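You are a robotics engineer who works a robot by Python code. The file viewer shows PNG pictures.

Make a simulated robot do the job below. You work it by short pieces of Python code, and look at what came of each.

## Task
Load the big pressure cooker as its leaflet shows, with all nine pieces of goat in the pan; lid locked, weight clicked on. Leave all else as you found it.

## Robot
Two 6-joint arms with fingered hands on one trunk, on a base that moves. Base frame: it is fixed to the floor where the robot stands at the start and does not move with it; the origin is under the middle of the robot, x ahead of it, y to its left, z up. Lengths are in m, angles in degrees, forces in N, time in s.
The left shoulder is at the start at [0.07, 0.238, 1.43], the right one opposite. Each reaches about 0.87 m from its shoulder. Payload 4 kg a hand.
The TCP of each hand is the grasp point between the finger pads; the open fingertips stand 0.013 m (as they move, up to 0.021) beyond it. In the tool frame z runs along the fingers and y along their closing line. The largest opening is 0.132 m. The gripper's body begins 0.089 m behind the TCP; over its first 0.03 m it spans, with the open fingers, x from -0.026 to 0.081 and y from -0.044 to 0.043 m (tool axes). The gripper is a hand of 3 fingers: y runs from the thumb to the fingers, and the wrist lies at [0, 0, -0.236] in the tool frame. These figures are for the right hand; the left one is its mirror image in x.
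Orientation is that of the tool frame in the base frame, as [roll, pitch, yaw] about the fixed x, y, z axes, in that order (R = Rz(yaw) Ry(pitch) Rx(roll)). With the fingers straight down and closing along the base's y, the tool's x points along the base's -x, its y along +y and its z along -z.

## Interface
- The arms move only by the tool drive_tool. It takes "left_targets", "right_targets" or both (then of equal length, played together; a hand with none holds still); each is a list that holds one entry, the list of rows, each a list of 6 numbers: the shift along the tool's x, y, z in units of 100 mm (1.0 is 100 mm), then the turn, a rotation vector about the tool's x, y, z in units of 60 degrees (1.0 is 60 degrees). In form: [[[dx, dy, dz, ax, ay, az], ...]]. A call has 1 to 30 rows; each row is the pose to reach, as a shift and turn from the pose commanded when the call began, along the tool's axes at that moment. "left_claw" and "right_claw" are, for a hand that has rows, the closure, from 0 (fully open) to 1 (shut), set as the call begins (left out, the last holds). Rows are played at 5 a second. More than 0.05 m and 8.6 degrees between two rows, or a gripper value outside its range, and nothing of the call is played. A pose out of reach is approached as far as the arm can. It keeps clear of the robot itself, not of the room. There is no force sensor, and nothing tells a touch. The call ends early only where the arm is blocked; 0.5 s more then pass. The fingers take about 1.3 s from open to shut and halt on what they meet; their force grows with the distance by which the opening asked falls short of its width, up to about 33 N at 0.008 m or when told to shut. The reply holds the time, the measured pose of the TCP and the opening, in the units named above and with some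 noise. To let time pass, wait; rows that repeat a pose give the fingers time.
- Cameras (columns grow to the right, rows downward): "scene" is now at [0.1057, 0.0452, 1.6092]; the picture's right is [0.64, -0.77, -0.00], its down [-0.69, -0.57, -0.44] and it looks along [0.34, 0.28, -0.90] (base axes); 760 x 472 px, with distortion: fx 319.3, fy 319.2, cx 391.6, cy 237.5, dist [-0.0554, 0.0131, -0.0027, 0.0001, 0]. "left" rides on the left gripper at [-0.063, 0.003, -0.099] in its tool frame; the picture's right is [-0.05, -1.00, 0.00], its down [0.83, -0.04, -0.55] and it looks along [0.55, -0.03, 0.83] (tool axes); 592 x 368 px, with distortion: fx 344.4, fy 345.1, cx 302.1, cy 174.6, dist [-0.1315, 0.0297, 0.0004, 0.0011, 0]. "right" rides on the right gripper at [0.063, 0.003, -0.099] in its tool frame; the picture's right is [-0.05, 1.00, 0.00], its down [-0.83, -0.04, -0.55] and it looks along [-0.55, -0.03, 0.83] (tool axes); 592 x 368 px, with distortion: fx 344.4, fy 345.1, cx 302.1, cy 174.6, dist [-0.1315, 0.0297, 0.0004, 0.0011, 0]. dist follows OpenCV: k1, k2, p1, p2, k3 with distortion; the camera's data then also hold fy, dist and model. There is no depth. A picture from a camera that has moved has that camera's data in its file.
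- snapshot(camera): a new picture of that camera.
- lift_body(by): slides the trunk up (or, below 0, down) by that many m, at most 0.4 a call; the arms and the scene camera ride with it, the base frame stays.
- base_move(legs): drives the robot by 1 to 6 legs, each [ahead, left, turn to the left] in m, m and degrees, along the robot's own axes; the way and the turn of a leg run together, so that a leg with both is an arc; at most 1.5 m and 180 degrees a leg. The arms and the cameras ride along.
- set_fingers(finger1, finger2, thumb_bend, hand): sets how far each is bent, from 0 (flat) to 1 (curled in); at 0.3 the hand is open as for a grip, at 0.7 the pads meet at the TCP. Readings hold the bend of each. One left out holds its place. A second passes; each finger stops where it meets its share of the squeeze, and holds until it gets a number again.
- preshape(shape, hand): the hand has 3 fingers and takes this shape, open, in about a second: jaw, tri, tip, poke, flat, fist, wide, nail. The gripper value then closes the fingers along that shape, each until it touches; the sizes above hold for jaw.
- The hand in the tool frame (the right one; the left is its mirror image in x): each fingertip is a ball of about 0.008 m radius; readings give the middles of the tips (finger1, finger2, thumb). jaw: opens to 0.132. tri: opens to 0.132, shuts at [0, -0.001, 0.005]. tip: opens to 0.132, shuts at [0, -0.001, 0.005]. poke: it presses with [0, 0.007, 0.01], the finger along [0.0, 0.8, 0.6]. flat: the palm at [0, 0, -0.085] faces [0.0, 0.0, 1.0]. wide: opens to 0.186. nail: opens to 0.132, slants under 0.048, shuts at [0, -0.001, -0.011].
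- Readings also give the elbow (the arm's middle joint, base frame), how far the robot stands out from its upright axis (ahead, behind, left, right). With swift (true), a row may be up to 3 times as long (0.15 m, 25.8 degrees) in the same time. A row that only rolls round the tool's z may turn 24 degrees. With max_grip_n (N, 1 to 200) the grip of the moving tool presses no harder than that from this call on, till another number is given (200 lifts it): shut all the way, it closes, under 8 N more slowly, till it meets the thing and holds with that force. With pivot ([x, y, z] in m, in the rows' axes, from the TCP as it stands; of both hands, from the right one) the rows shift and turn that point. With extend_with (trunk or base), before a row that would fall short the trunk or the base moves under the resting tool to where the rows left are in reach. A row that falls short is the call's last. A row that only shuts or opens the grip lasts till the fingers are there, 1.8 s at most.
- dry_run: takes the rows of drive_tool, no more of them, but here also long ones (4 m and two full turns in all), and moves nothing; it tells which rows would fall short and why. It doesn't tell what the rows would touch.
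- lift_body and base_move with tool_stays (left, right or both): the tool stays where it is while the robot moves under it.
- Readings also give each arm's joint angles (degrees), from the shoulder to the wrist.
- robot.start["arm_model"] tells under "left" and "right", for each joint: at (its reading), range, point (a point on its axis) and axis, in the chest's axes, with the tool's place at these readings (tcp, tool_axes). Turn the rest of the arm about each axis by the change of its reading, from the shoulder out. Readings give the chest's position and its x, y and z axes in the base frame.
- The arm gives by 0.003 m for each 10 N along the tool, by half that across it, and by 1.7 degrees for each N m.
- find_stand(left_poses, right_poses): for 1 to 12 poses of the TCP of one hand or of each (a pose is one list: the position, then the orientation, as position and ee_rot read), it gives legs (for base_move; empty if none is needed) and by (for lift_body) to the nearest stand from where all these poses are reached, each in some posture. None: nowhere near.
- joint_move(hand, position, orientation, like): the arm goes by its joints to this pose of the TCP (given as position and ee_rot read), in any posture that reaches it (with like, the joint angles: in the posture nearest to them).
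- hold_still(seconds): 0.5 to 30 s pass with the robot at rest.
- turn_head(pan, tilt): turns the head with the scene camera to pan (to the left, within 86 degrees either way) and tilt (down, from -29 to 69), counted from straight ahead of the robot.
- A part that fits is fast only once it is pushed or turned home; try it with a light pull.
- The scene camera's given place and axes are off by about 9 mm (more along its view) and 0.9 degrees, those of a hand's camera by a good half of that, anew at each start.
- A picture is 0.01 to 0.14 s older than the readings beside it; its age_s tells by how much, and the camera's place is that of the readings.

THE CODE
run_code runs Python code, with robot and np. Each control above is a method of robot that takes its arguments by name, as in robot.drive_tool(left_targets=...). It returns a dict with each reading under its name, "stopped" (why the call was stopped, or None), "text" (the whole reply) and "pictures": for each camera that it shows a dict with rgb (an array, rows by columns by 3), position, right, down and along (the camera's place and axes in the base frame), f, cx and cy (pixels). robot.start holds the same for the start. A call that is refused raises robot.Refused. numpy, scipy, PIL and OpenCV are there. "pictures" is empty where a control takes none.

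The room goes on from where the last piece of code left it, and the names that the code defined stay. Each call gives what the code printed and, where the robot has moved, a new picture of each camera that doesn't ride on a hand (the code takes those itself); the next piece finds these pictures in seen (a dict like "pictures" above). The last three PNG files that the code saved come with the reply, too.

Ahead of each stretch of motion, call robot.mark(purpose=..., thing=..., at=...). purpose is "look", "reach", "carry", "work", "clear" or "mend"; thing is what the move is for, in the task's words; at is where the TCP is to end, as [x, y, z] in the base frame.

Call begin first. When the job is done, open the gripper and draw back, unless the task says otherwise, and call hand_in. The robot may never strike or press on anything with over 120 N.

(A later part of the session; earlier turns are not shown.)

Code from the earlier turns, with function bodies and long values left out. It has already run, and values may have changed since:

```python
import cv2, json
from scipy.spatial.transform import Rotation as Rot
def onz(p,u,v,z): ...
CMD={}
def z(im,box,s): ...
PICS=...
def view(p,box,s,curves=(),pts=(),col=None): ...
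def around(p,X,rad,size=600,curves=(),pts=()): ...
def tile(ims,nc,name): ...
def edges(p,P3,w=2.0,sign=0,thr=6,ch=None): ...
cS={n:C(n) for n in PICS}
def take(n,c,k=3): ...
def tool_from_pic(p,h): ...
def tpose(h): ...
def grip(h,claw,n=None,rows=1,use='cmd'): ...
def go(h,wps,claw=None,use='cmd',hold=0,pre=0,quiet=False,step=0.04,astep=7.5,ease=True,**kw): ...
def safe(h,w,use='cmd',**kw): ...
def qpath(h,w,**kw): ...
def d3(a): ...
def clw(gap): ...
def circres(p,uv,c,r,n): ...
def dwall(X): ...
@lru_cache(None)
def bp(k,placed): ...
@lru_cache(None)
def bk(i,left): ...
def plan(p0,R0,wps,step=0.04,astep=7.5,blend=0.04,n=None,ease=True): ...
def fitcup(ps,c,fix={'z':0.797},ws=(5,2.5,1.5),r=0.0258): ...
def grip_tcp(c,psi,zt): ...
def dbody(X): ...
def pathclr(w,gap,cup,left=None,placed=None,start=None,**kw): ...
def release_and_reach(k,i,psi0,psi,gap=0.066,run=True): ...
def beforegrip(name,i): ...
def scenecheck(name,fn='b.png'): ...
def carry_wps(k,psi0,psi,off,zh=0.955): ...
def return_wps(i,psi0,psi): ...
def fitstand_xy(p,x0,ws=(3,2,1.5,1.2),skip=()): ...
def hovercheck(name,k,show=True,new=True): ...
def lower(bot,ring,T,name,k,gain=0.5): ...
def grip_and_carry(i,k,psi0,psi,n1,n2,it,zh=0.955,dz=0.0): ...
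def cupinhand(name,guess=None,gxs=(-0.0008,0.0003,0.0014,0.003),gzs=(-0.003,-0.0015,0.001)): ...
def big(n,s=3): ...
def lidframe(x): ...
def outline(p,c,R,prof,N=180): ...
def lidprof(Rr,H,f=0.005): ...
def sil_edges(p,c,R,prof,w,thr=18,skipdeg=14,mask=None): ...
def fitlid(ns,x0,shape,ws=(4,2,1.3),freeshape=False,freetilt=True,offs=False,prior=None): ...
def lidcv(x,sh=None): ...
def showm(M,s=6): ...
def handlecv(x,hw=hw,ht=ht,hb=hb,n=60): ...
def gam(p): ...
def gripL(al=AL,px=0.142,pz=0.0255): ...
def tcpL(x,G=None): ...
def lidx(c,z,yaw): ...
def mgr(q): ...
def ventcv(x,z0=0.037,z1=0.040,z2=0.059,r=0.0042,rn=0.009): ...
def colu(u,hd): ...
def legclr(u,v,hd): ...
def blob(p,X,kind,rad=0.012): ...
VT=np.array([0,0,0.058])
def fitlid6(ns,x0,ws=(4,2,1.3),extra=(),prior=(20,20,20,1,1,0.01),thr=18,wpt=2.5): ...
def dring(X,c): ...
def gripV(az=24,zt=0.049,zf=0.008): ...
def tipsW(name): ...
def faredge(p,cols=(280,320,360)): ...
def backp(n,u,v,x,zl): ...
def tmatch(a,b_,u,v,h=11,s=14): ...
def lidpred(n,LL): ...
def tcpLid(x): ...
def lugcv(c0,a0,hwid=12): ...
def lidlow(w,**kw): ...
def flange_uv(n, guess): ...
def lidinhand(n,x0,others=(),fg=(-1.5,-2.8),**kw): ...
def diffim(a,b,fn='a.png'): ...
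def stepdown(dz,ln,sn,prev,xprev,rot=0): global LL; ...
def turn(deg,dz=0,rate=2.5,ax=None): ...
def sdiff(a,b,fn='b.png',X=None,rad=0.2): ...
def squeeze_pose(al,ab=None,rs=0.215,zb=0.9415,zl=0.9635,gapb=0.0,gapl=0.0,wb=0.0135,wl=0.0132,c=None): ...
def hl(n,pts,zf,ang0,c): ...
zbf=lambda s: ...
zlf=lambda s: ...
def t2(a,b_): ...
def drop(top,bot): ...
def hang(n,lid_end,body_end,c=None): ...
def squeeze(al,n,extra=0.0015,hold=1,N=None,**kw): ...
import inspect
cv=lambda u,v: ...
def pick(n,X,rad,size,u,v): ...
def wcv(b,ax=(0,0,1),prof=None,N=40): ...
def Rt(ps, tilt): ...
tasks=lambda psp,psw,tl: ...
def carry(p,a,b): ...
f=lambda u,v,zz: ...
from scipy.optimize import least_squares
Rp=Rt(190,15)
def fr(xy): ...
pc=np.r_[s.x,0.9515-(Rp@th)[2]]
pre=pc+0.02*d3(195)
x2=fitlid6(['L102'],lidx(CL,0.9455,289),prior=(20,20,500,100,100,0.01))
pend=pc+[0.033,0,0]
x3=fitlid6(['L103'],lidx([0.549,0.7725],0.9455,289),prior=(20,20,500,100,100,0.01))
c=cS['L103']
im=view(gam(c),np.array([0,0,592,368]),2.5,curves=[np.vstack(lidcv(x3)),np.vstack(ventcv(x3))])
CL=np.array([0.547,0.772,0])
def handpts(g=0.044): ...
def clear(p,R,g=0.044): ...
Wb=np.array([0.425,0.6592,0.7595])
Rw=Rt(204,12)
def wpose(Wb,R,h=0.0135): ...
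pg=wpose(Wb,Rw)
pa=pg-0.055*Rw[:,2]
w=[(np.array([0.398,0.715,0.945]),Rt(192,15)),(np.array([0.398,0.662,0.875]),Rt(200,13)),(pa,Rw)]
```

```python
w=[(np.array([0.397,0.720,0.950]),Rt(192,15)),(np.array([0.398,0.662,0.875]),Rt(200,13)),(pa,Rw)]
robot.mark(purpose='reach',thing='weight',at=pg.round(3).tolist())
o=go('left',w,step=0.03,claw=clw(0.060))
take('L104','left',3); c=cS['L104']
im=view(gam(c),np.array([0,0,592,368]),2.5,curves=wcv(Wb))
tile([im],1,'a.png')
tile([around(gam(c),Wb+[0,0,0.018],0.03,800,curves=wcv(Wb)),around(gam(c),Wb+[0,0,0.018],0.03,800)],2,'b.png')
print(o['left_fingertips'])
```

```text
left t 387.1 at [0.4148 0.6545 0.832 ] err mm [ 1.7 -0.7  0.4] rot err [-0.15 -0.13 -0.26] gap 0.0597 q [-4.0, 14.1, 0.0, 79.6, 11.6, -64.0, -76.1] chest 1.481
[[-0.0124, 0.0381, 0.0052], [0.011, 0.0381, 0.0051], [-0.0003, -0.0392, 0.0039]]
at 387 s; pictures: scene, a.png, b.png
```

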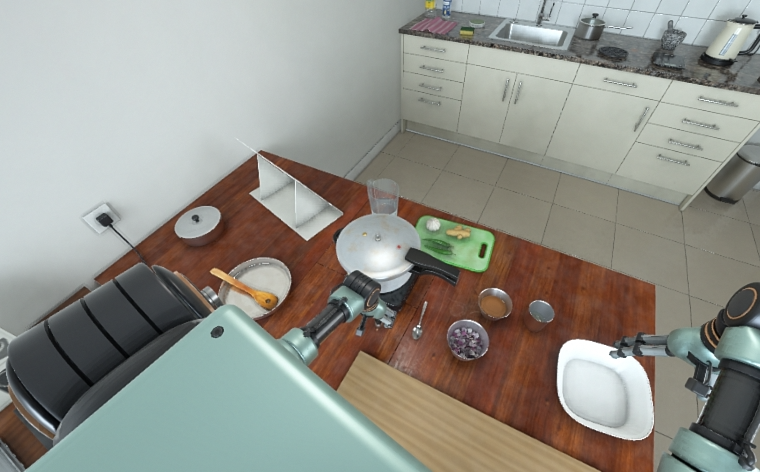

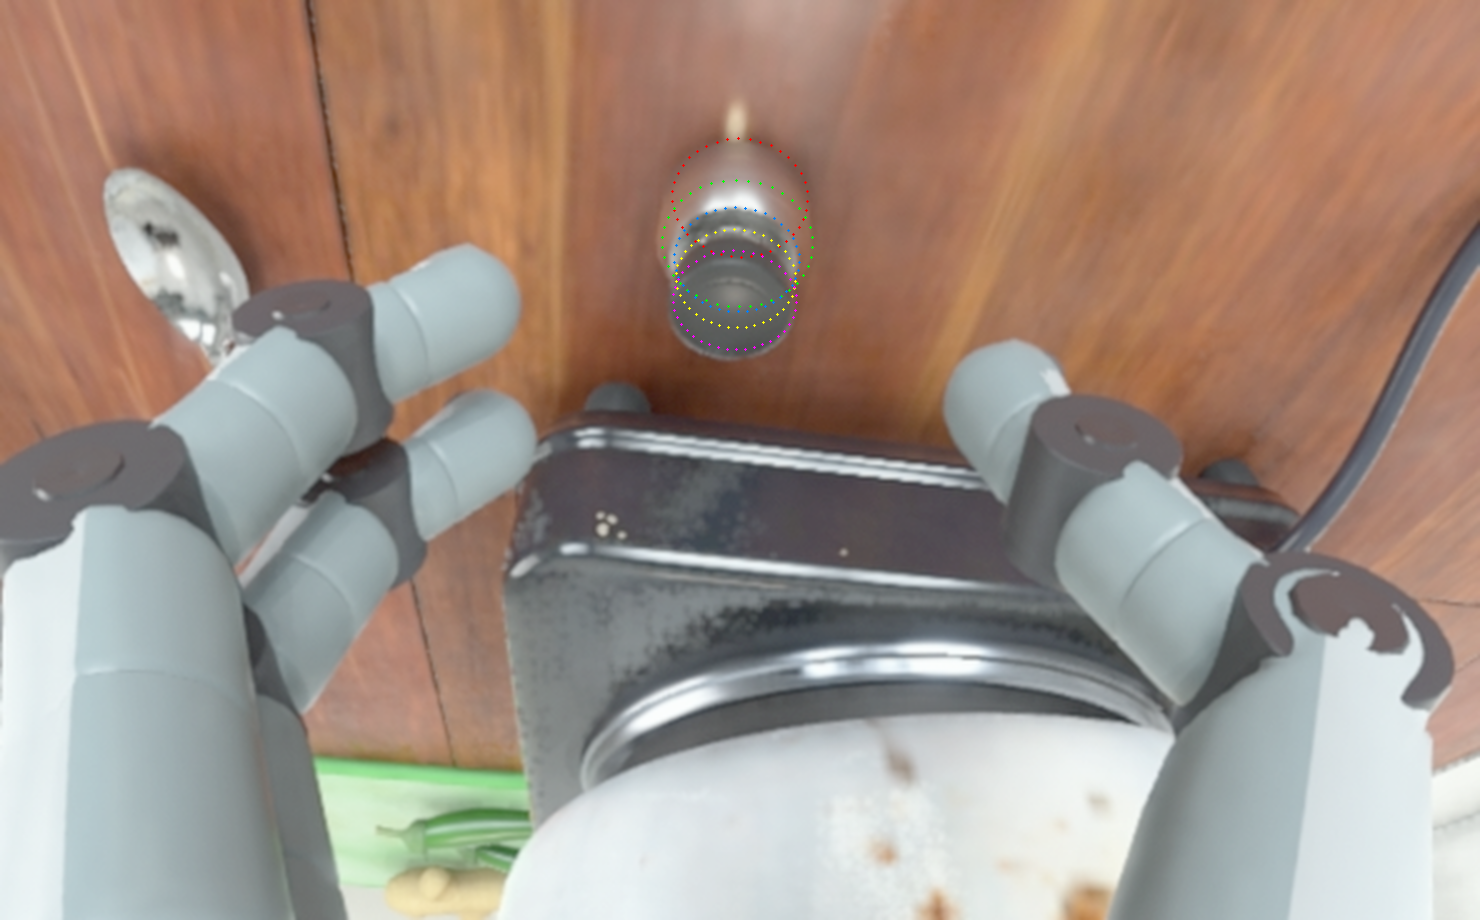

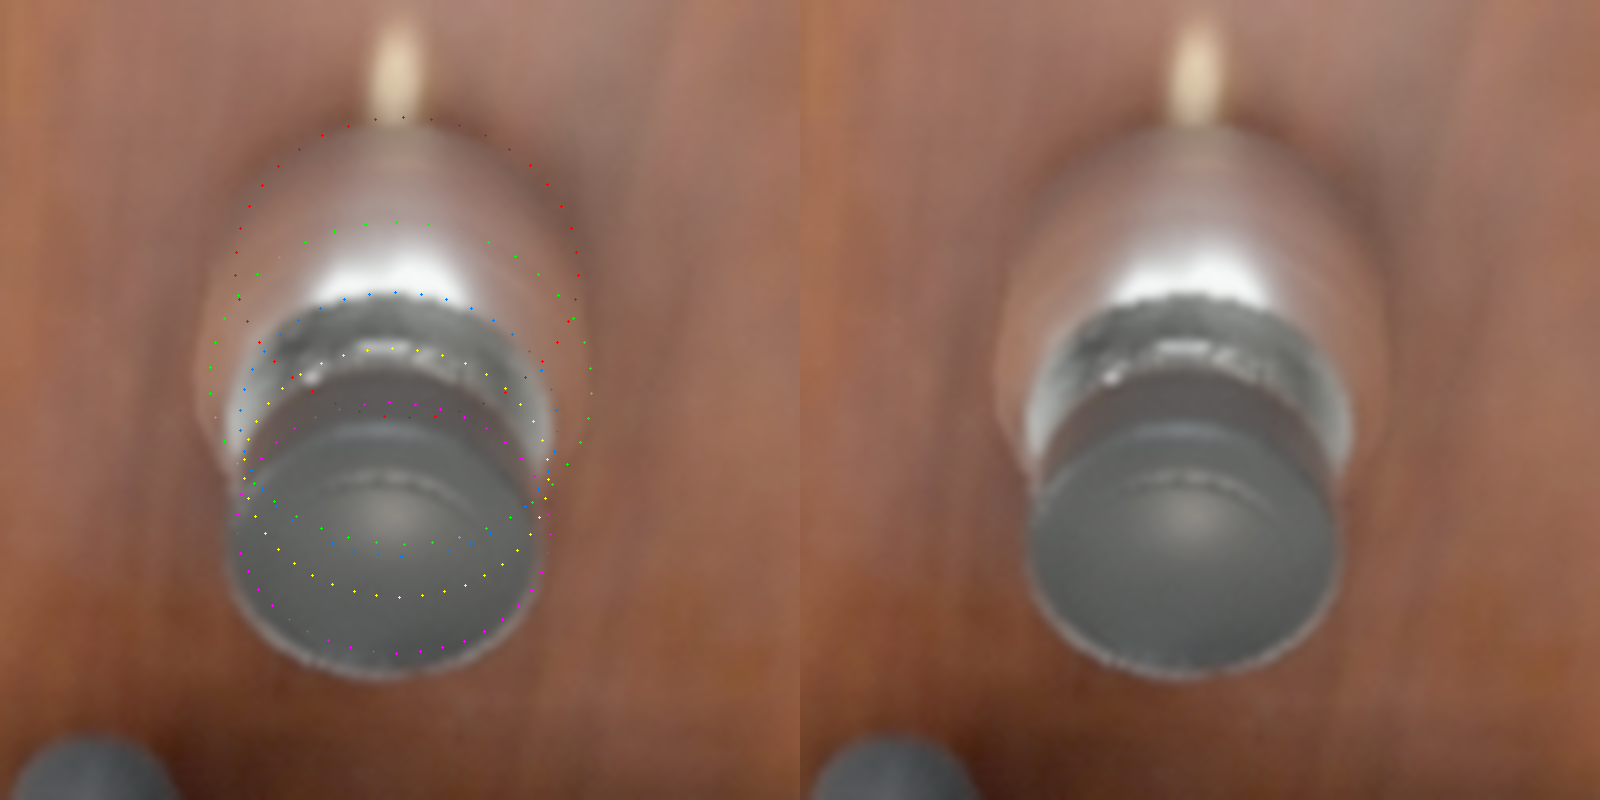

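```python
PROF=[(0.0,0.0138),(0.0175,0.015),(0.0222,0.012),(0.030,0.011),(0.0368,0.011)]
Wb=np.array([0.4253,0.6587,0.7595]); pg=wpose(Wb,Rw,0.013)
robot.mark(purpose='reach',thing='weight',at=pg.round(3).tolist())
o=go('left',[(pg-[0.0009,-0.0003,0],Rw)],step=0.02,claw=clw(0.050))
take('L105','left',3); c=cS['L105']
tile([around(gam(c),Wb+[0,0,0.018],0.045,800,curves=wcv(Wb)),around(gam(c),Wb+[0,0,0.018],0.045,800)],2,'b.png')
T=tpose('left'); print([(T[0]+T[1]@np.array(t)-Wb).round(4) for t in o['left_fingertips']], T[1].T@(Wb+[0,0,0.013]-T[0]))
```

```text
left t 388.5 at [0.4256 0.659  0.7774] err mm [ 2.6 -0.7  0. ] rot err [-0.2  -0.14 -0.29] gap 0.0501 q [2.9, 11.8, 0.0, 61.5, 11.0, -52.9, -79.6] chest 1.4811
[array([ 0.0035, -0.0343,  0.0095]), array([ 0.0251, -0.0249,  0.0158]), array([-0.012 ,  0.0313,  0.0135])] [-0.0014  0.0002  0.0047]
at 389 s; pictures: scene, b.png
```

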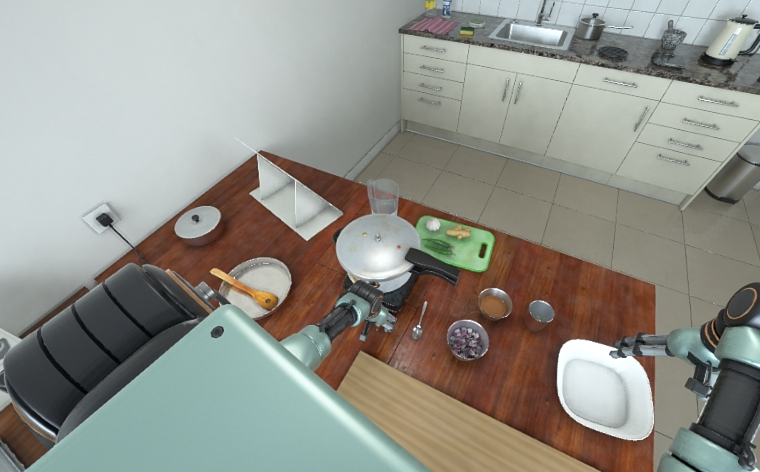

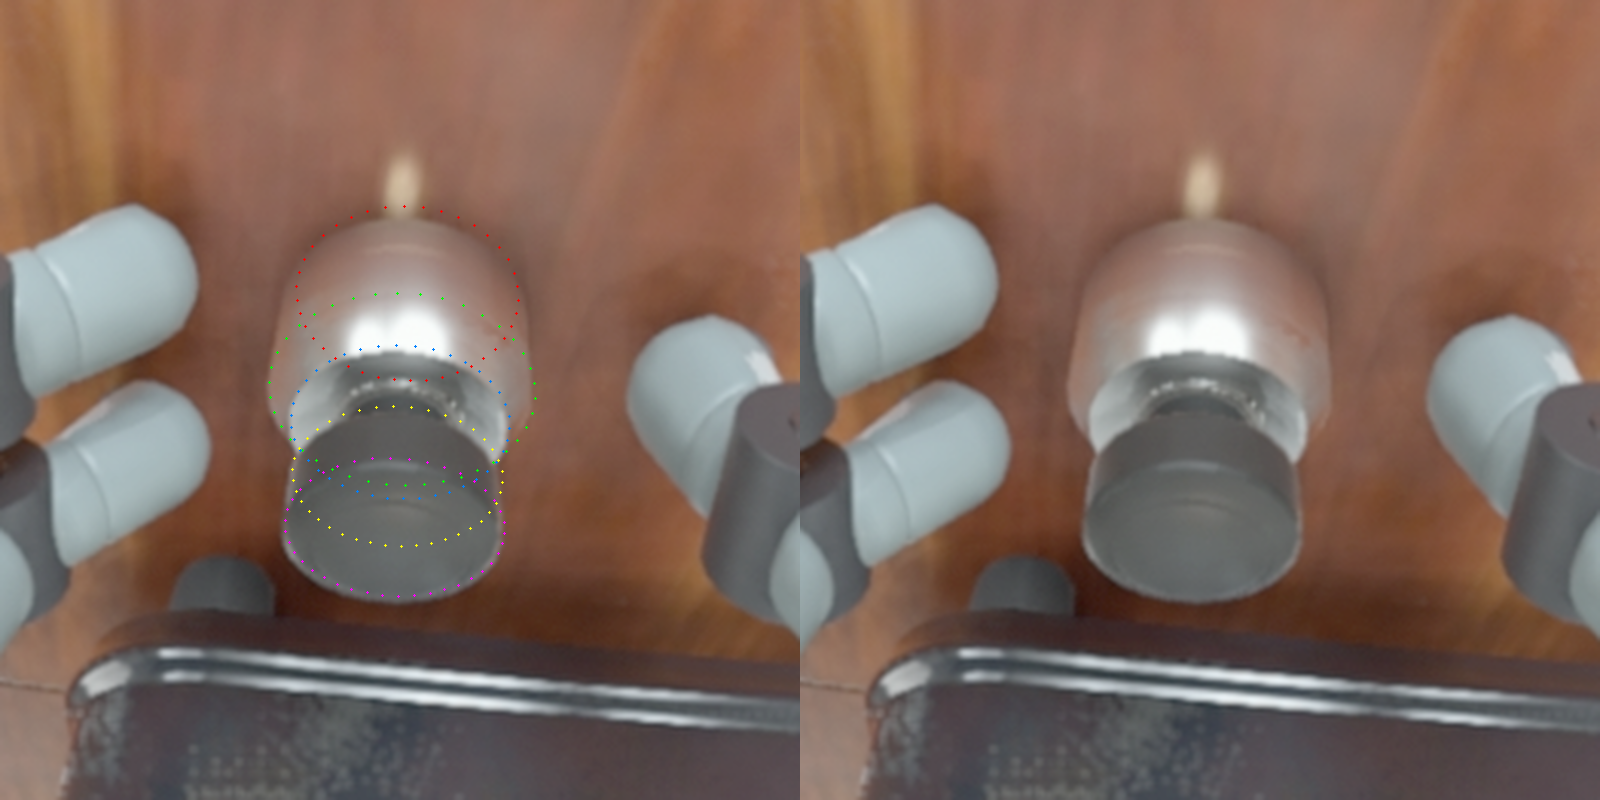

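```python
robot.mark(purpose='reach',thing='weight',at=pg.round(3).tolist())
o=grip('left',1.0,25,rows=1)
take('L106','left',3); c=cS['L106']
tile([around(gam(cS['L105']),Wb+[0,0,0.018],0.045,800),around(gam(c),Wb+[0,0,0.018],0.045,800)],2,'b.png')
T=tpose('left'); print([(T[0]+T[1]@np.array(t)-Wb).round(4) for t in o['left_fingertips']], T[1].T@(Wb+[0,0,0.013]-T[0]))
```

```text
grip: t 390.2 gap 0.0237 tips [[-0.0122, 0.0218, 0.0065], [0.012, 0.02, 0.0051], [-0.0006, -0.0209, 0.0036]] 
[array([-0.0008, -0.0258,  0.0099]), array([ 0.0199, -0.0146,  0.0163]), array([-0.0082,  0.0177,  0.0149])] [-0.0007 -0.0014  0.0057]
at 390 s; pictures: scene, b.png
```

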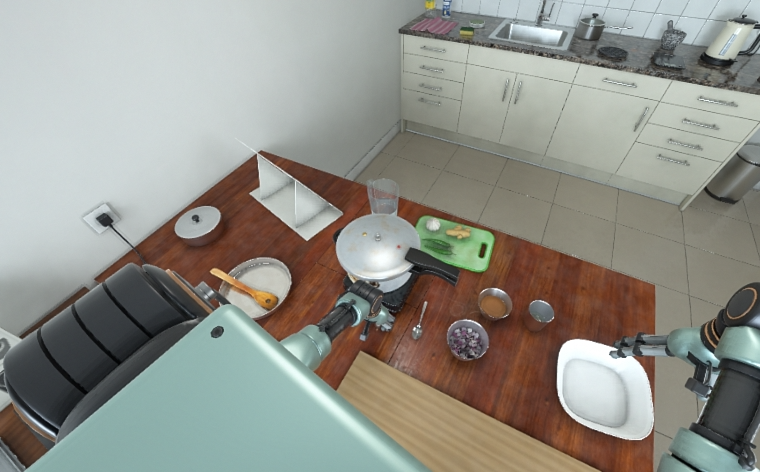

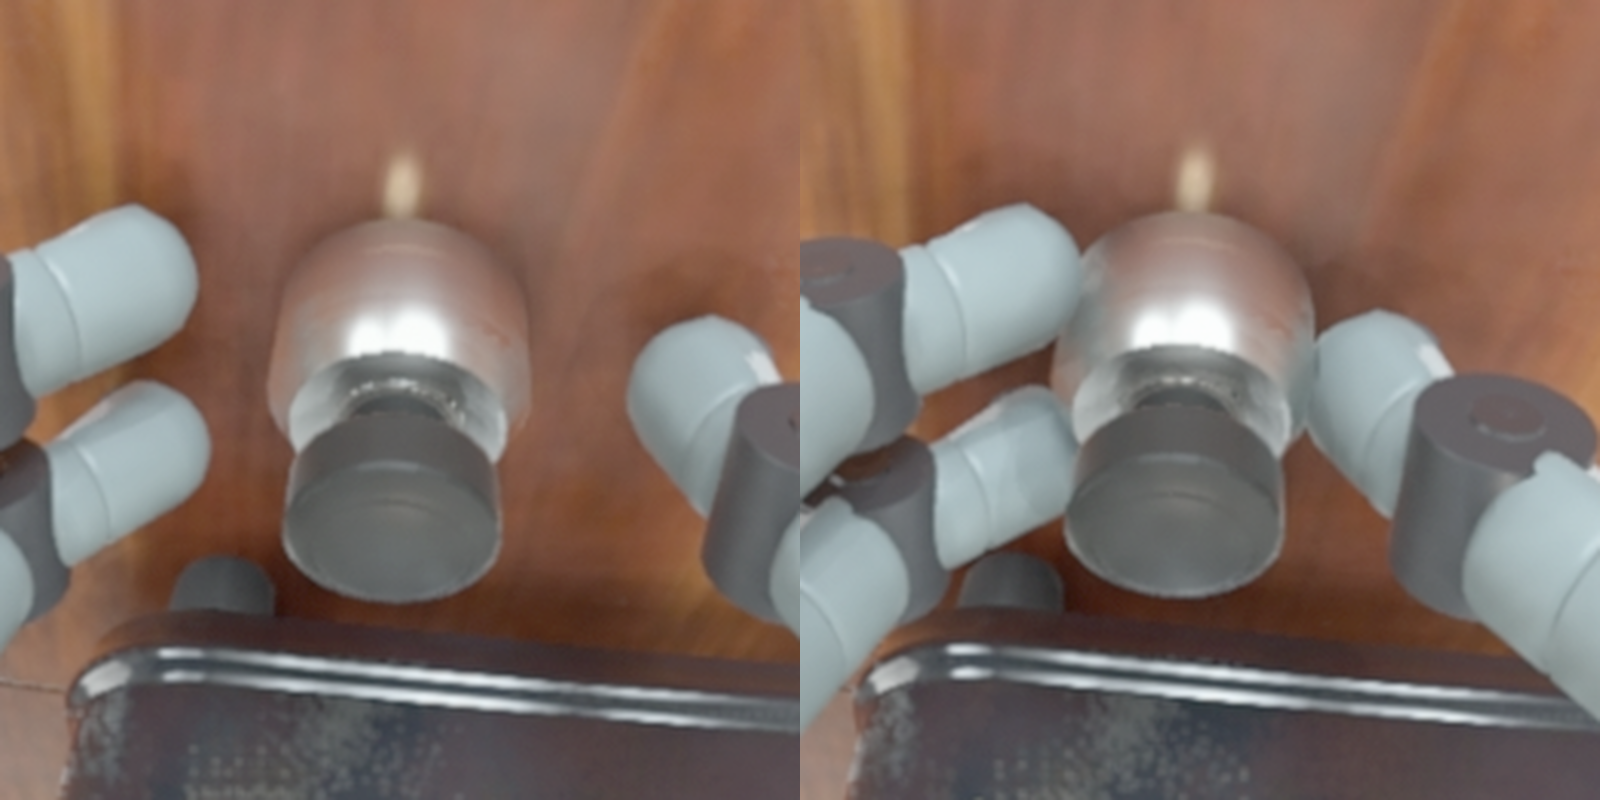

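```python
p0,R0=CMD['left']
off=pg-Wb   # TCP minus weight bottom centre
VP=np.array([0.547,0.772,1.003])
mid=VP+off+[0,0,0.035]+0.05*d3(215)
w=[(p0-0.06*Rw[:,2],Rw),(np.array([0.405,0.655,0.95]),Rw),(np.array([0.43,0.68,1.025]),Rw),(mid,Rw)]
for pp,RR in plan(p0,R0,w): print(pp.round(3),clear(pp,RR,0.021))
Q=qpath('left',w+[(VP+off+[0,0,-0.02],Rw)]); ok=safe('left',w)
if ok:
    robot.mark(purpose='carry',thing='weight',at=(VP+off+[0,0,-0.015]).round(3).tolist())
    o=go('left',w)
    take('L107','left',3); c=cS['L107']
    x4=lidx(CL,0.9452,288)
    tile([view(gam(c),np.array([0,0,592,368]),2.5,curves=[np.vstack(lidcv(x4)),np.vstack(ventcv(x4,z2=0.058))])],1,'a.png')
```

```text
[0.421 0.659 0.79 ] [0.031 0.04  0.03 ]
[0.415 0.656 0.823] [0.037 0.045 0.038]
[0.41  0.655 0.861] [0.037 0.049 0.059]
[0.408 0.655 0.899] [0.043 0.051 0.088]
[0.407 0.656 0.937] [0.038 0.051 0.122]
[0.413 0.663 0.973] [0.031 0.048 0.152]
[0.425 0.675 1.006] [0.038 0.056 0.182]
[0.444 0.692 1.029] [0.054 0.068 0.2  ]
[0.471 0.715 1.042] [0.064 0.077 0.21 ]
[0.495 0.736 1.052] [0.074 0.087 0.22 ]
[0.505 0.744 1.056] [0.078 0.091 0.224]
n 13 qmin [ -8.  12.   0.  65.  10. -95. -83.] qmax [ 24.  30.   0. 108.  27. -56. -67.] jump 10.8
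rows 11 worst 0.0000 margin 20.3 maxjump 10.4 q_end [ 15.  30.   0.  91.  27. -95. -74.]
left t 393.7 at [0.5063 0.742  1.0548] err mm [ 1.7 -2.  -1.1] rot err [-0.28 -0.08 -0.36] gap 0.0206 q [14.4, 30.9, 0.0, 92.5, 27.9, -94.7, -73.7] chest 1.4803
at 394 s; pictures: scene, a.png
```

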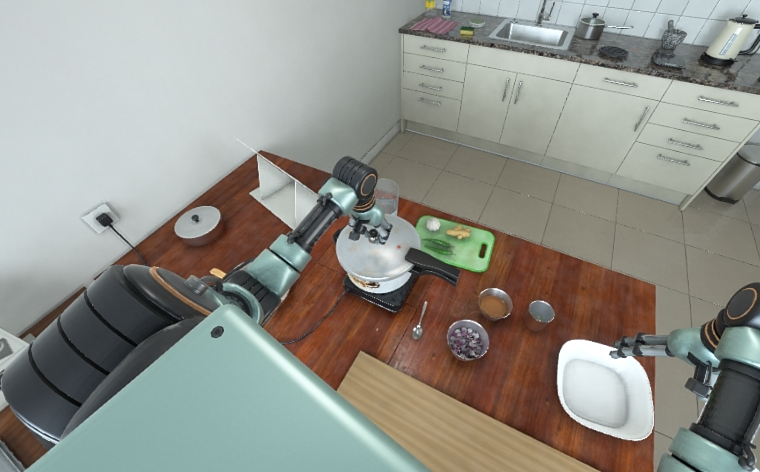

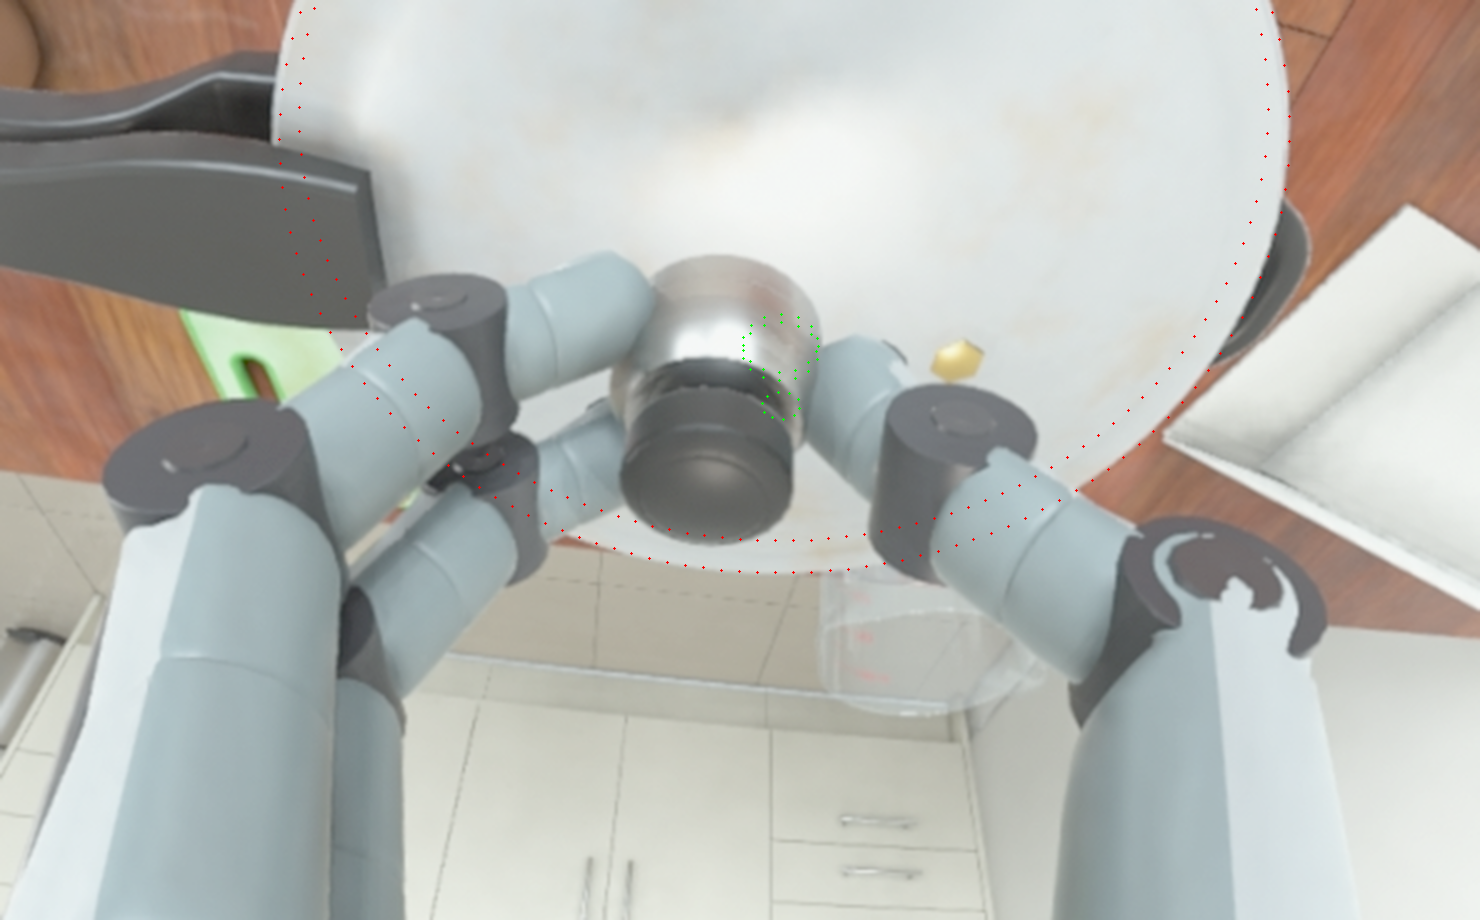

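```python
print(o['left_fingertips'],o['left_bend'])
take('L108','left',3)
box=np.array([220,85,360,235])
tile([cv2.resize(z(gam(cS[n])['rgb'],box,4.5),(630,675)) for n in ['L106','L107','L108']],3,'a.png')
```

```text
[[-0.012, 0.0193, 0.0056], [0.0117, 0.0167, 0.0055], [0.0004, -0.0172, 0.0028]] [0.63, 0.65, 0.64]
at 394 s; pictures: a.png
```

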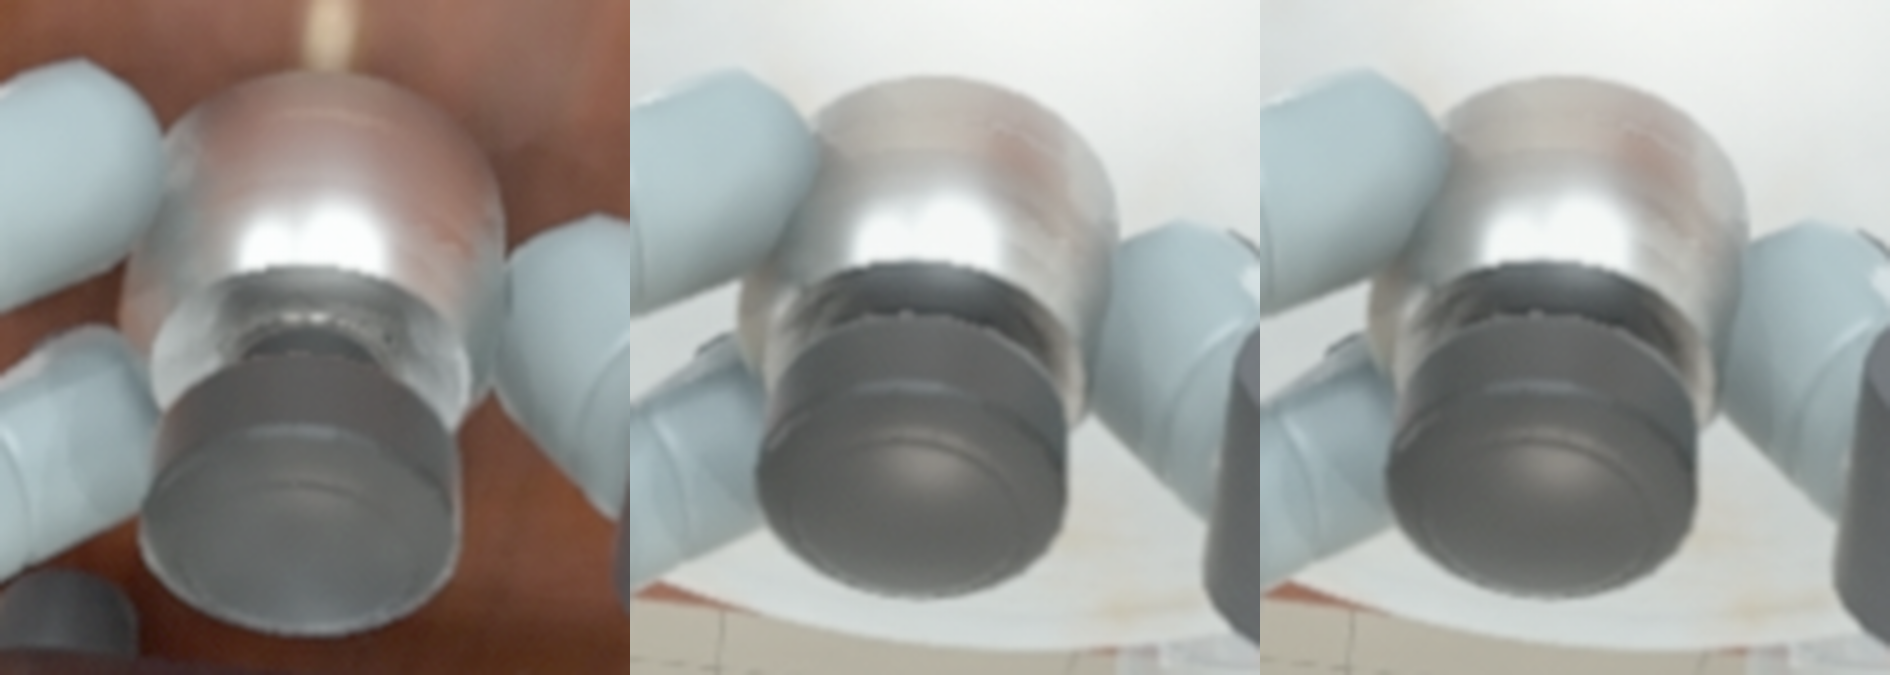

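```python
def arc(p,c,r,n,side,half,N=31):
    v=p['position']-c; e1=v-n*(v@n); e1/=np.linalg.norm(e1); e1*=side; e2=np.cross(n,e1); t=np.radians(np.linspace(-half,half,N))
    return c+r*(np.outer(np.cos(t),e1)+np.outer(np.sin(t),e2))
# features: (h,r,side,half)
FE=[[0.0362,0.011,-1,75],[0.0300,0.0105,1,55],[0.0222,0.012,1,60],[0.0008,0.0132,1,45]]
def wedges(p,b,n,FE,w,thr=4):
    out=[]
    for j,(h,r,s,hf) in enumerate(FE):
        out.append(np.array(edges(p,arc(p,b+h*n,r,n,s,hf),w,0,thr,None)))
    return out
def wshow(nm,b,n,E=None,box=np.array([220,85,360,235]),s=4.5):
    p=gam(cS[nm]); im=view(p,box,s,curves=[arc(p,b+h*n,r,n,sd,hf) for h,r,sd,hf in FE])
    if E is not None:
        for e in E:
            for u,v in e: cv2.circle(im,(int(round((u-box[0]+.5)*s-.5)),int(round((v-box[1]+.5)*s-.5))),2,(255,255,255),1)
    return im
Zu=np.array([0,0,1.])
b105=np.array([0.4259,0.659,0.7595]); b104=np.array([0.4253,0.6587,0.7595])
E5=wedges(gam(cS['L105']),b105,Zu,FE,2.0); E4=wedges(gam(cS['L104']),b104,Zu,FE,1.5)
tile([wshow('L105',b105,Zu,E5),cv2.resize(wshow('L104',b104,Zu,E4,np.array([248,48,341,148]),6.75),(630,675))],2,'a.png')
```

```text
at 394 s; pictures: a.png
```

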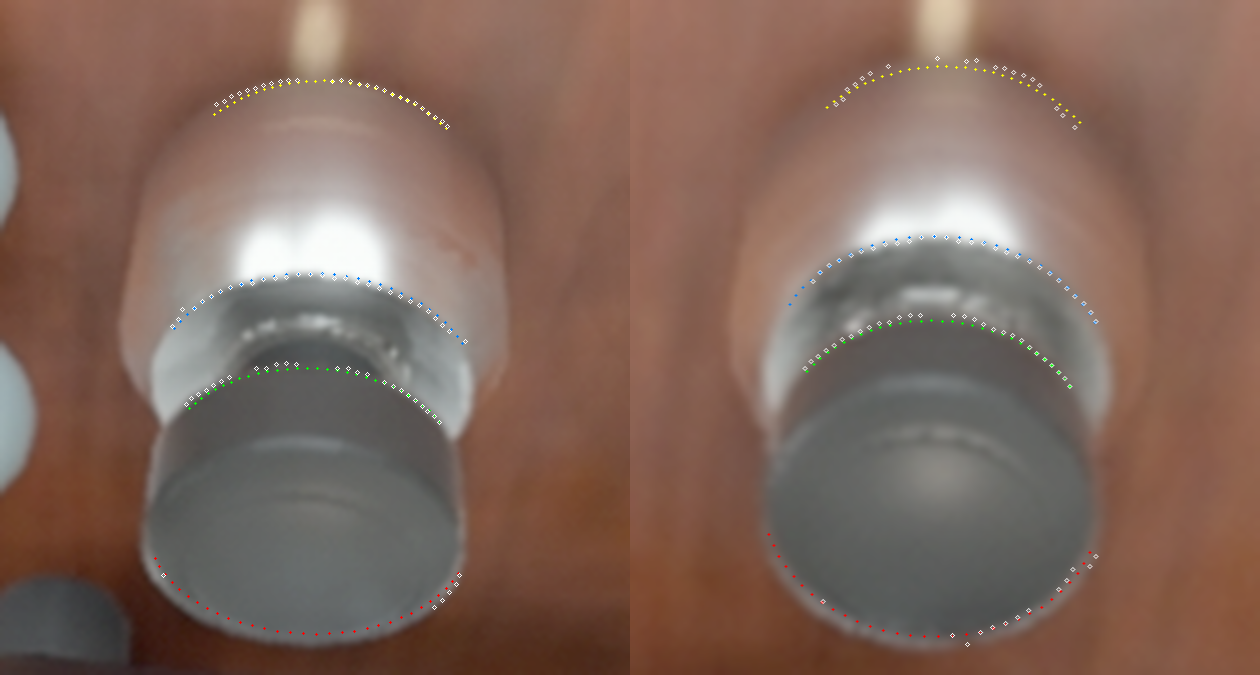

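```python
FE=[[0.0368,0.0113,-1,80],[0.0298,0.0107,1,55],[0.0222,0.012,1,60],[0.0008,0.0134,1,45]]
def chroma(p):
    q=dict(p); r=p['rgb'].astype(float); k=np.clip(128+2.5*(r[...,0]-r[...,2]),0,255); q['rgb']=np.dstack([k,k,k]); return q
def wE(nm,b,n,w,tablebg):
    g=gam(cS[nm]); E=wedges(g,b,n,FE,w)
    if tablebg: E[0]=wedges(chroma(g),b,n,FE,w)[0]
    return E
E5=wE('L105',b105,Zu,1.5,1); E4=wE('L104',b104,Zu,1.2,1)
F0=np.array(FE)[:,:2].ravel()
def f(y):
    F=y[4:].reshape(4,2); res=[]
    for nm,E,b in (('L105',E5,np.r_[y[:2],0.7595]),('L104',E4,np.r_[y[2:4],0.7595])):
        for j in range(4):
            if len(E[j]): res.append(circres(cS[nm],E[j],b+F[j,0]*Zu,F[j,1],Zu))
    res+= [(y[4:]-F0)*1500,(y[:2]-y[2:4])*1000]
    return np.concatenate(res)
s=least_squares(f,np.r_[b105[:2],b104[:2],F0],loss='cauchy',f_scale=0.4,x_scale=0.001); print(s.x.round(4),np.median(abs(s.fun)),[len(e) for e in E5],[len(e) for e in E4])
for j in range(4): FE[j][:2]=s.x[4+2*j:6+2*j]
b105=np.r_[s.x[:2],0.7595]
Tp,TR=tool_from_pic(cS['L105'],'left'); print('L105 in tool: bottom',(TR.T@(b105-Tp)).round(4),'axis',(TR.T@Zu).round(3))
def wfit(nm,bt,nt,ws=(3,2,1.5,1.2),tablebg=0,zprior=None):
    p=cS[nm]; Tp,TR=tool_from_pic(p,'left'); y=np.r_[bt,nt[0]/-nt[2],nt[1]/-nt[2]]
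    un=lambda y:(Tp+TR@y[:3],TR@(np.r_[y[3:5],-1]/np.linalg.norm(np.r_[y[3:5],-1])))
    for w in ws:
        b,n=un(y); E=wE(nm,b,n,w,tablebg)
        def f(y):
            b,n=un(y); r=[circres(p,E[j],b+FE[j][0]*n,FE[j][1],n) for j in range(4) if len(E[j])]
            if zprior is not None: r.append([(y[2]-zprior)*3000])
            return np.concatenate(r)
        s=least_squares(f,y,loss='cauchy',f_scale=0.4,x_scale=[.001]*3+[.02,.02]); y=s.x
    b,n=un(y); nt=TR.T@n
    print(nm,'bottom',y[:3].round(4),'axis',nt.round(3),'deg',np.degrees(np.arctan(y[3:5])).round(1),'mid',(y[:3]+0.013*nt).round(4),'res',np.median(abs(s.fun)).round(2),[len(e) for e in E])
    return y[:3],nt,b,n,E
r6=wfit('L106',TR.T@(b105-Tp),TR.T@Zu,tablebg=1)
r8=wfit('L108',np.array([-0.001,0.0005,0.018]),np.array([0.04,0.04,-1]),ws=(4,3,2,1.5,1.2))
tile([wshow('L105',b105,Zu,E5),wshow('L106',*r6[2:]),wshow('L108',*r8[2:])],3,'a.png')
```

```text
[0.4266 0.6589 0.4257 0.6588 0.037  0.0111 0.0291 0.0105 0.022  0.0122
 0.0009 0.0141] 0.1488327620368588 [19, 26, 29, 27] [31, 28, 28, 19]
L105 in tool: bottom [-0.0034  0.0041  0.0196] axis [ 0.219  0.002 -0.976]
L106 bottom [-0.0041  0.0041  0.0198] axis [ 0.217  0.011 -0.976] deg [12.5  0.7] mid [-0.0013  0.0042  0.0071] res 0.11 [31, 29, 29, 30]
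L108 bottom [-0.0039  0.0068  0.0178] axis [ 0.166 -0.176 -0.97 ] deg [  9.7 -10.3] mid [-0.0017  0.0045  0.0052] res 0.19 [9, 11, 13, 26]
at 394 s; pictures: a.png
```

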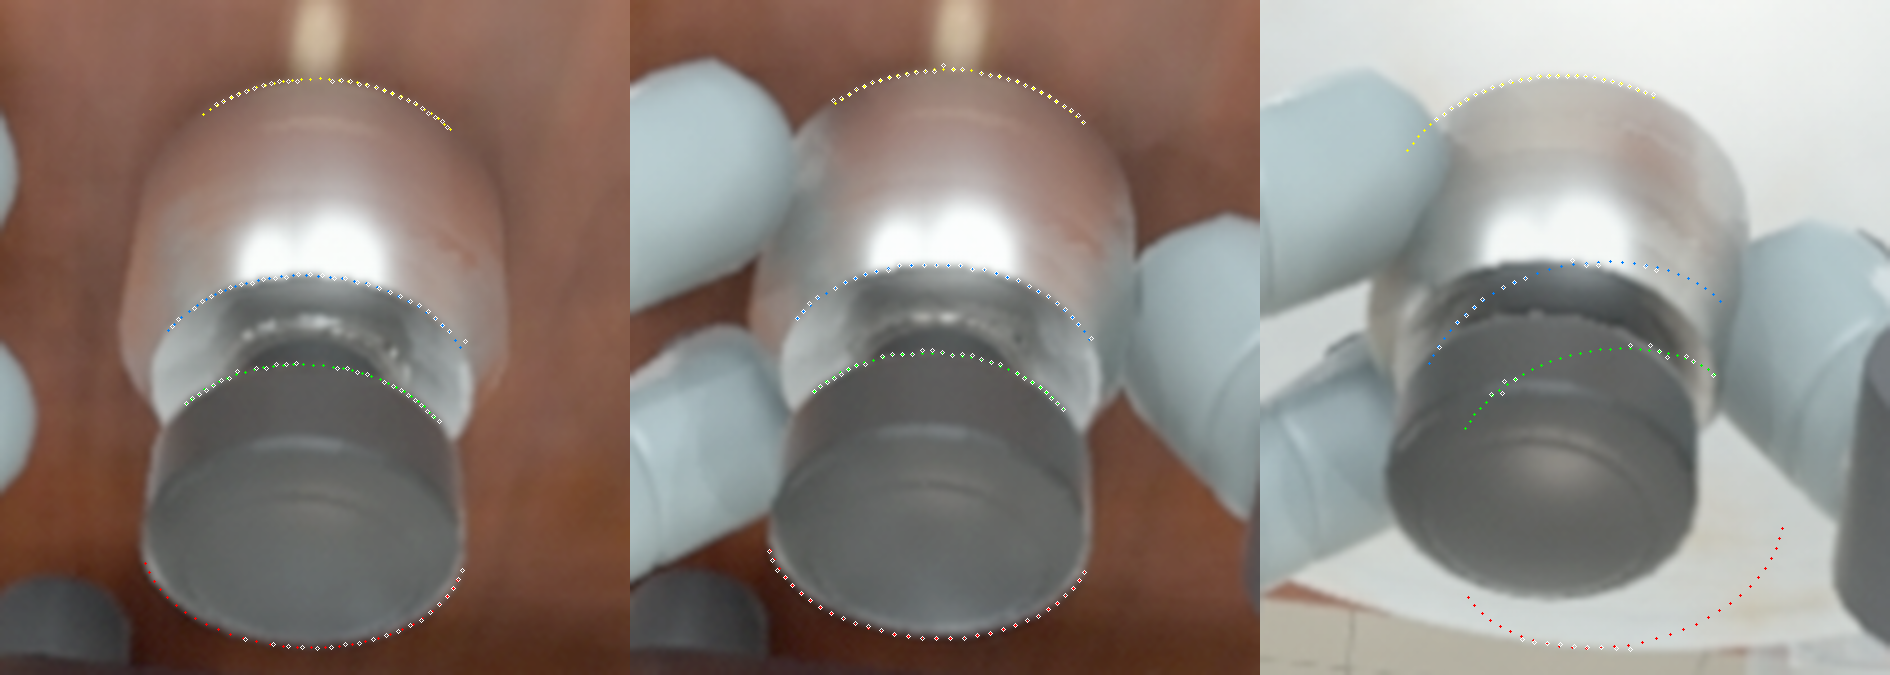

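```python
src=inspect.getsource(wfit).replace("Tp,TR=tool_from_pic(p,'left')","Tp,TR=tool_from_pic(PICS[nm],'left')")
exec(src)
Tp,TR=tool_from_pic(PICS['L105'],'left'); print(Tp,'L105 in tool: bottom',(TR.T@(b105-Tp)).round(4),'axis',(TR.T@Zu).round(3))
r6=wfit('L106',TR.T@(b105-Tp),TR.T@Zu,tablebg=1)
r8=wfit('L108',r6[0]+[0.002,0,0.0],np.array([0.05,0.03,-1]),ws=(3,2,1.5,1.2))
r7=wfit('L107',r8[0],r8[1],ws=(1.5,1.2))
tile([wshow('L106',*r6[2:]),wshow('L108',*r8[2:])],2,'a.png')
```

```text
[0.4256 0.659  0.7774] L105 in tool: bottom [-0.0029  0.0004  0.0177] axis [ 0.209  0.004 -0.978]
L106 bottom [-0.0035  0.0004  0.0179] axis [ 0.206  0.013 -0.978] deg [11.9  0.8] mid [-0.0009  0.0005  0.0052] res 0.11 [31, 29, 29, 30]
L108 bottom [0.0005 0.001  0.0246] axis [ 0.114  0.036 -0.993] deg [6.5 2.1] mid [0.002  0.0015 0.0117] res 0.22 [31, 28, 5, 27]
L107 bottom [0.0005 0.0011 0.0245] axis [ 0.113  0.033 -0.993] deg [6.5 1.9] mid [0.0019 0.0015 0.0116] res 0.28 [31, 28, 4, 28]
at 394 s; pictures: a.png
```

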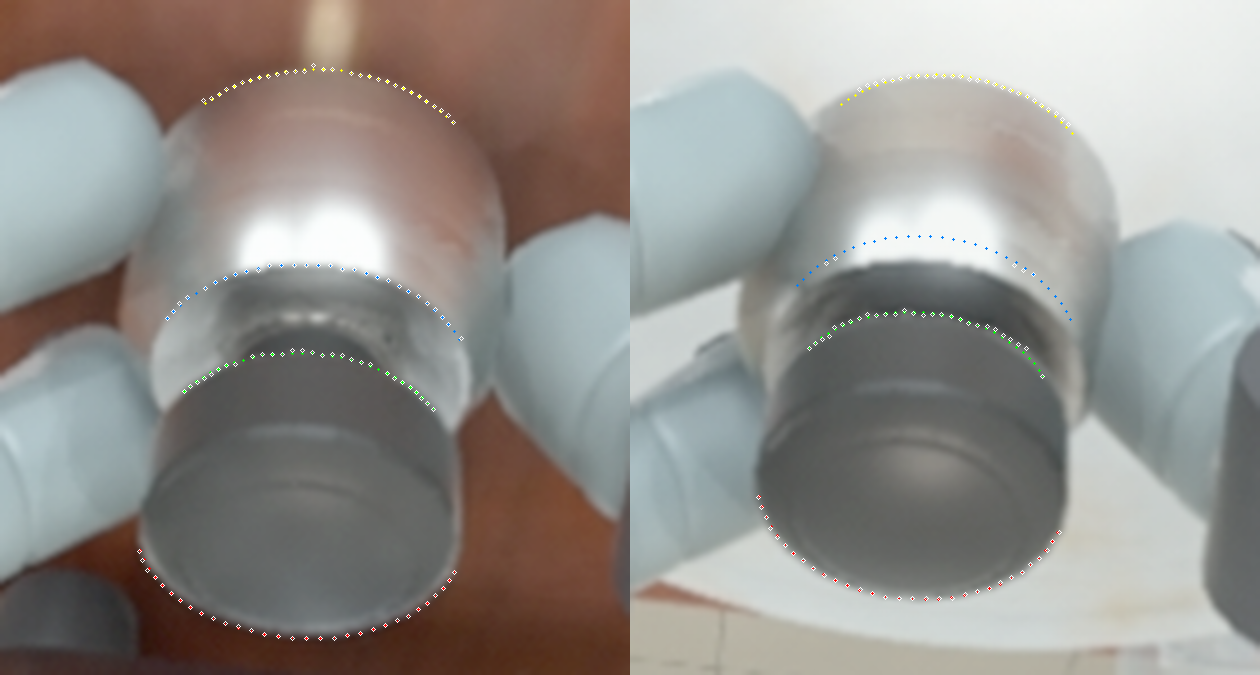

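```python
def wfit2(nm,bt,nt,sl,ws=(2.5,1.5,1.2),tablebg=0,zp=None,zw=1500):
    global FE
    FE0=[list(f) for f in FE]
    p=cS[nm]; Tp,TR=tool_from_pic(PICS[nm],'left'); y=np.r_[bt,nt[0]/-nt[2],nt[1]/-nt[2],sl]
    un=lambda y:(Tp+TR@y[:3],TR@(np.r_[y[3:5],-1]/np.linalg.norm(np.r_[y[3:5],-1])))
    for w in ws:
        FE=[[f[0]+(y[5] if j<2 else 0)]+f[1:] for j,f in enumerate(FE0)]
        b,n=un(y); E=wE(nm,b,n,w,tablebg)
        def f(y):
            b,n=un(y); r=[circres(p,E[j],b+(FE0[j][0]+(y[5] if j<2 else 0))*n,FE0[j][1],n) for j in range(4) if len(E[j])]
            if zp is not None: r.append([(y[2]-zp)*zw]*5)
            return np.concatenate(r)
        s=least_squares(f,y,loss='cauchy',f_scale=0.4,x_scale=[.001]*3+[.02,.02,.001]); y=s.x
    b,n=un(y); nt=TR.T@n
    FE=[[f[0]+(y[5] if j<2 else 0)]+f[1:] for j,f in enumerate(FE0)]
    im=wshow(nm,b,n,E); FE=FE0
    print(nm,'bottom',y[:3].round(4),'deg',np.degrees(np.arctan(y[3:5])).round(1),'slide',y[5].round(4),'mid',(y[:3]+0.013*nt).round(4),'res',np.median(abs(s.fun)).round(2),[len(e) for e in E],'world axis tilt',np.degrees(n[:2]).round(1))
    return y[:3],nt,y[5],im
q6=wfit2('L106',r6[0],r6[1],0,tablebg=1)
q8=wfit2('L108',r6[0]+[0,0.0005,0],r6[1]+[0,0.02,0],-0.0035)
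q7=wfit2('L107',r6[0]+[0,0.0005,0],r6[1]+[0,0.02,0],-0.0035,zp=0.0175)
tile([q6[3],q8[3],q7[3]],3,'a.png')
```

```text
L106 bottom [-0.0035  0.0003  0.018 ] deg [11.9  0.8] slide 0.0 mid [-0.0008  0.0005  0.0052] res 0.1 [31, 29, 29, 29] world axis tilt [ 0.  -0.4]
L108 bottom [-0.0023  0.0012  0.019 ] deg [10.   1.7] slide -0.0034 mid [-0.      0.0016  0.0062] res 0.2 [31, 30, 30, 31] world axis tilt [-1.3 -2.1]
L107 bottom [-0.0024  0.0012  0.0187] deg [9.9 1.8] slide -0.0035 mid [-0.0002  0.0016  0.0059] res 0.2 [31, 29, 30, 31] world axis tilt [-1.3 -2.2]
at 394 s; pictures: a.png
```

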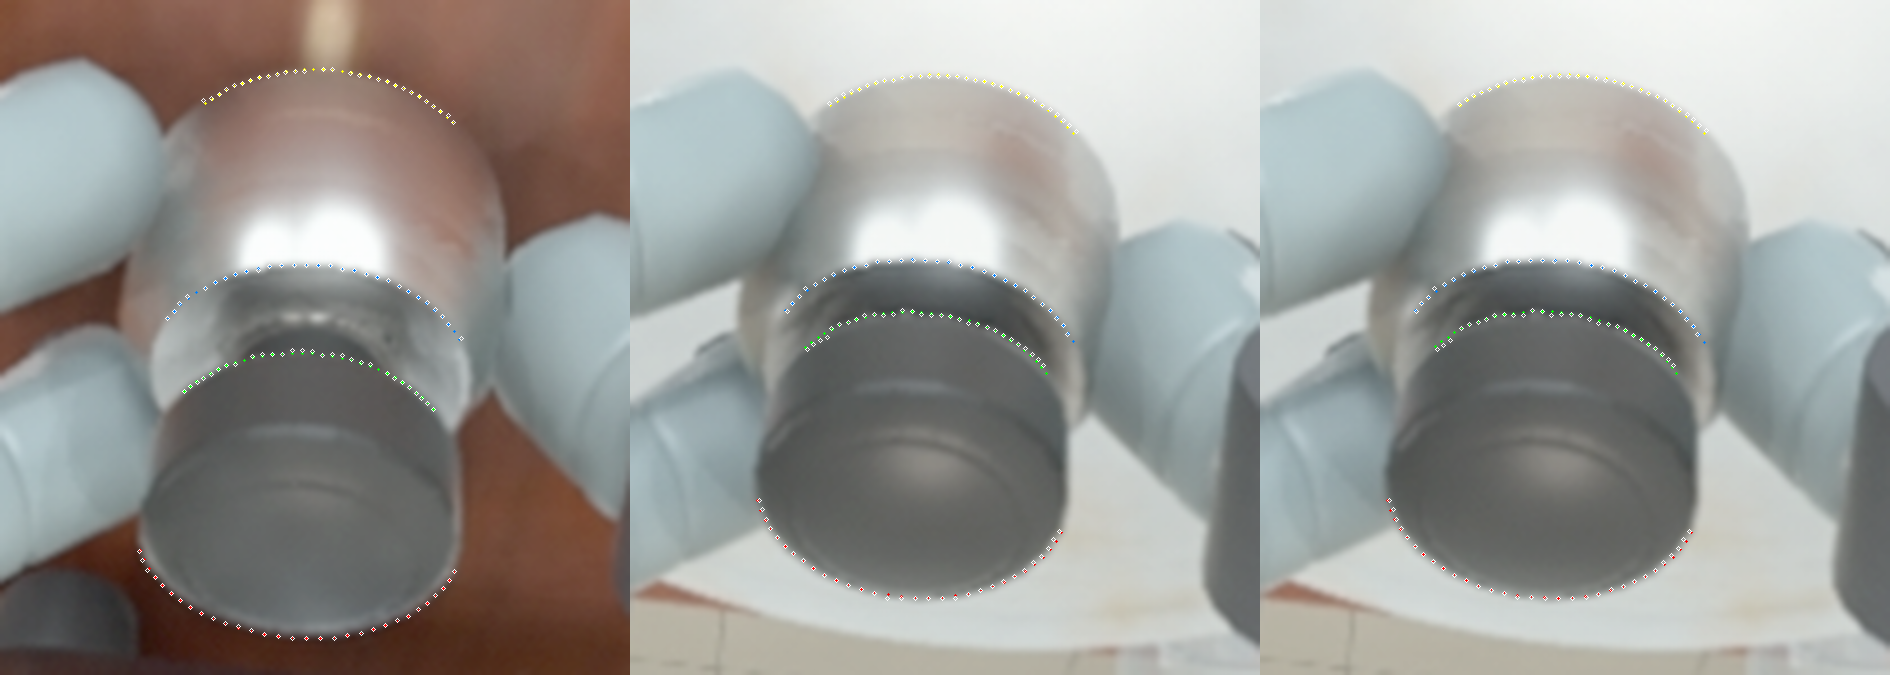

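```python
x5=fitlid6(['L107','L108'],lidx([0.547,0.7705],0.9452,288),prior=(20,20,500,100,100,0.01),wpt=0.5)
BT=np.array([-0.0026,0.0011,0.0185]); NT=np.array([np.tan(np.radians(10.4)),np.tan(np.radians(1.6)),-1]); NT/=np.linalg.norm(NT)
def upright(R,nt):
    n=R@nt; ax=np.cross(n,Zu); s=np.linalg.norm(ax); return Rot.from_rotvec(ax/s*np.arcsin(s)).as_matrix()@R
Ru=upright(Rw,NT)
cl_,Rl_=lidframe(x5); VP=cl_+Rl_@VT; print('pipe top',VP)
def tcpw(bottom,R=None): return np.array(bottom)-(Ru if R is None else R)@BT
bias=np.array([0.0016,-0.0015,-0.0005])
p1=tcpw(VP+[0,0,0.026])-bias
robot.mark(purpose='carry',thing='weight',at=tcpw(VP+[0,0,-0.015]).round(3).tolist())
o=go('left',[(p1,Ru)],step=0.025)
take('L109','left',3); c=cS['L109']
tile([view(gam(c),np.array([200,20,400,240]),4.5,curves=[np.vstack(ventcv(x5,z2=0.058))])],1,'a.png')
```

```text
lid [0.5465 0.7708 0.9457] tilt [-0.12 -0.32] yaw 288.6 res 0.09 edges 130 pts [[1.1, 0.4], [1.1, 0.4]]
pipe top [0.5462 0.7709 1.0037]
left t 395.1 at [0.5439 0.7733 1.0474] err mm [ 0.7 -0.2 -1.4] rot err [-0.05  0.07 -0.37] gap 0.0206 q [24.6, 29.0, 0.0, 76.5, 26.8, -92.1, -81.0] chest 1.4803
at 395 s; pictures: scene, a.png
```

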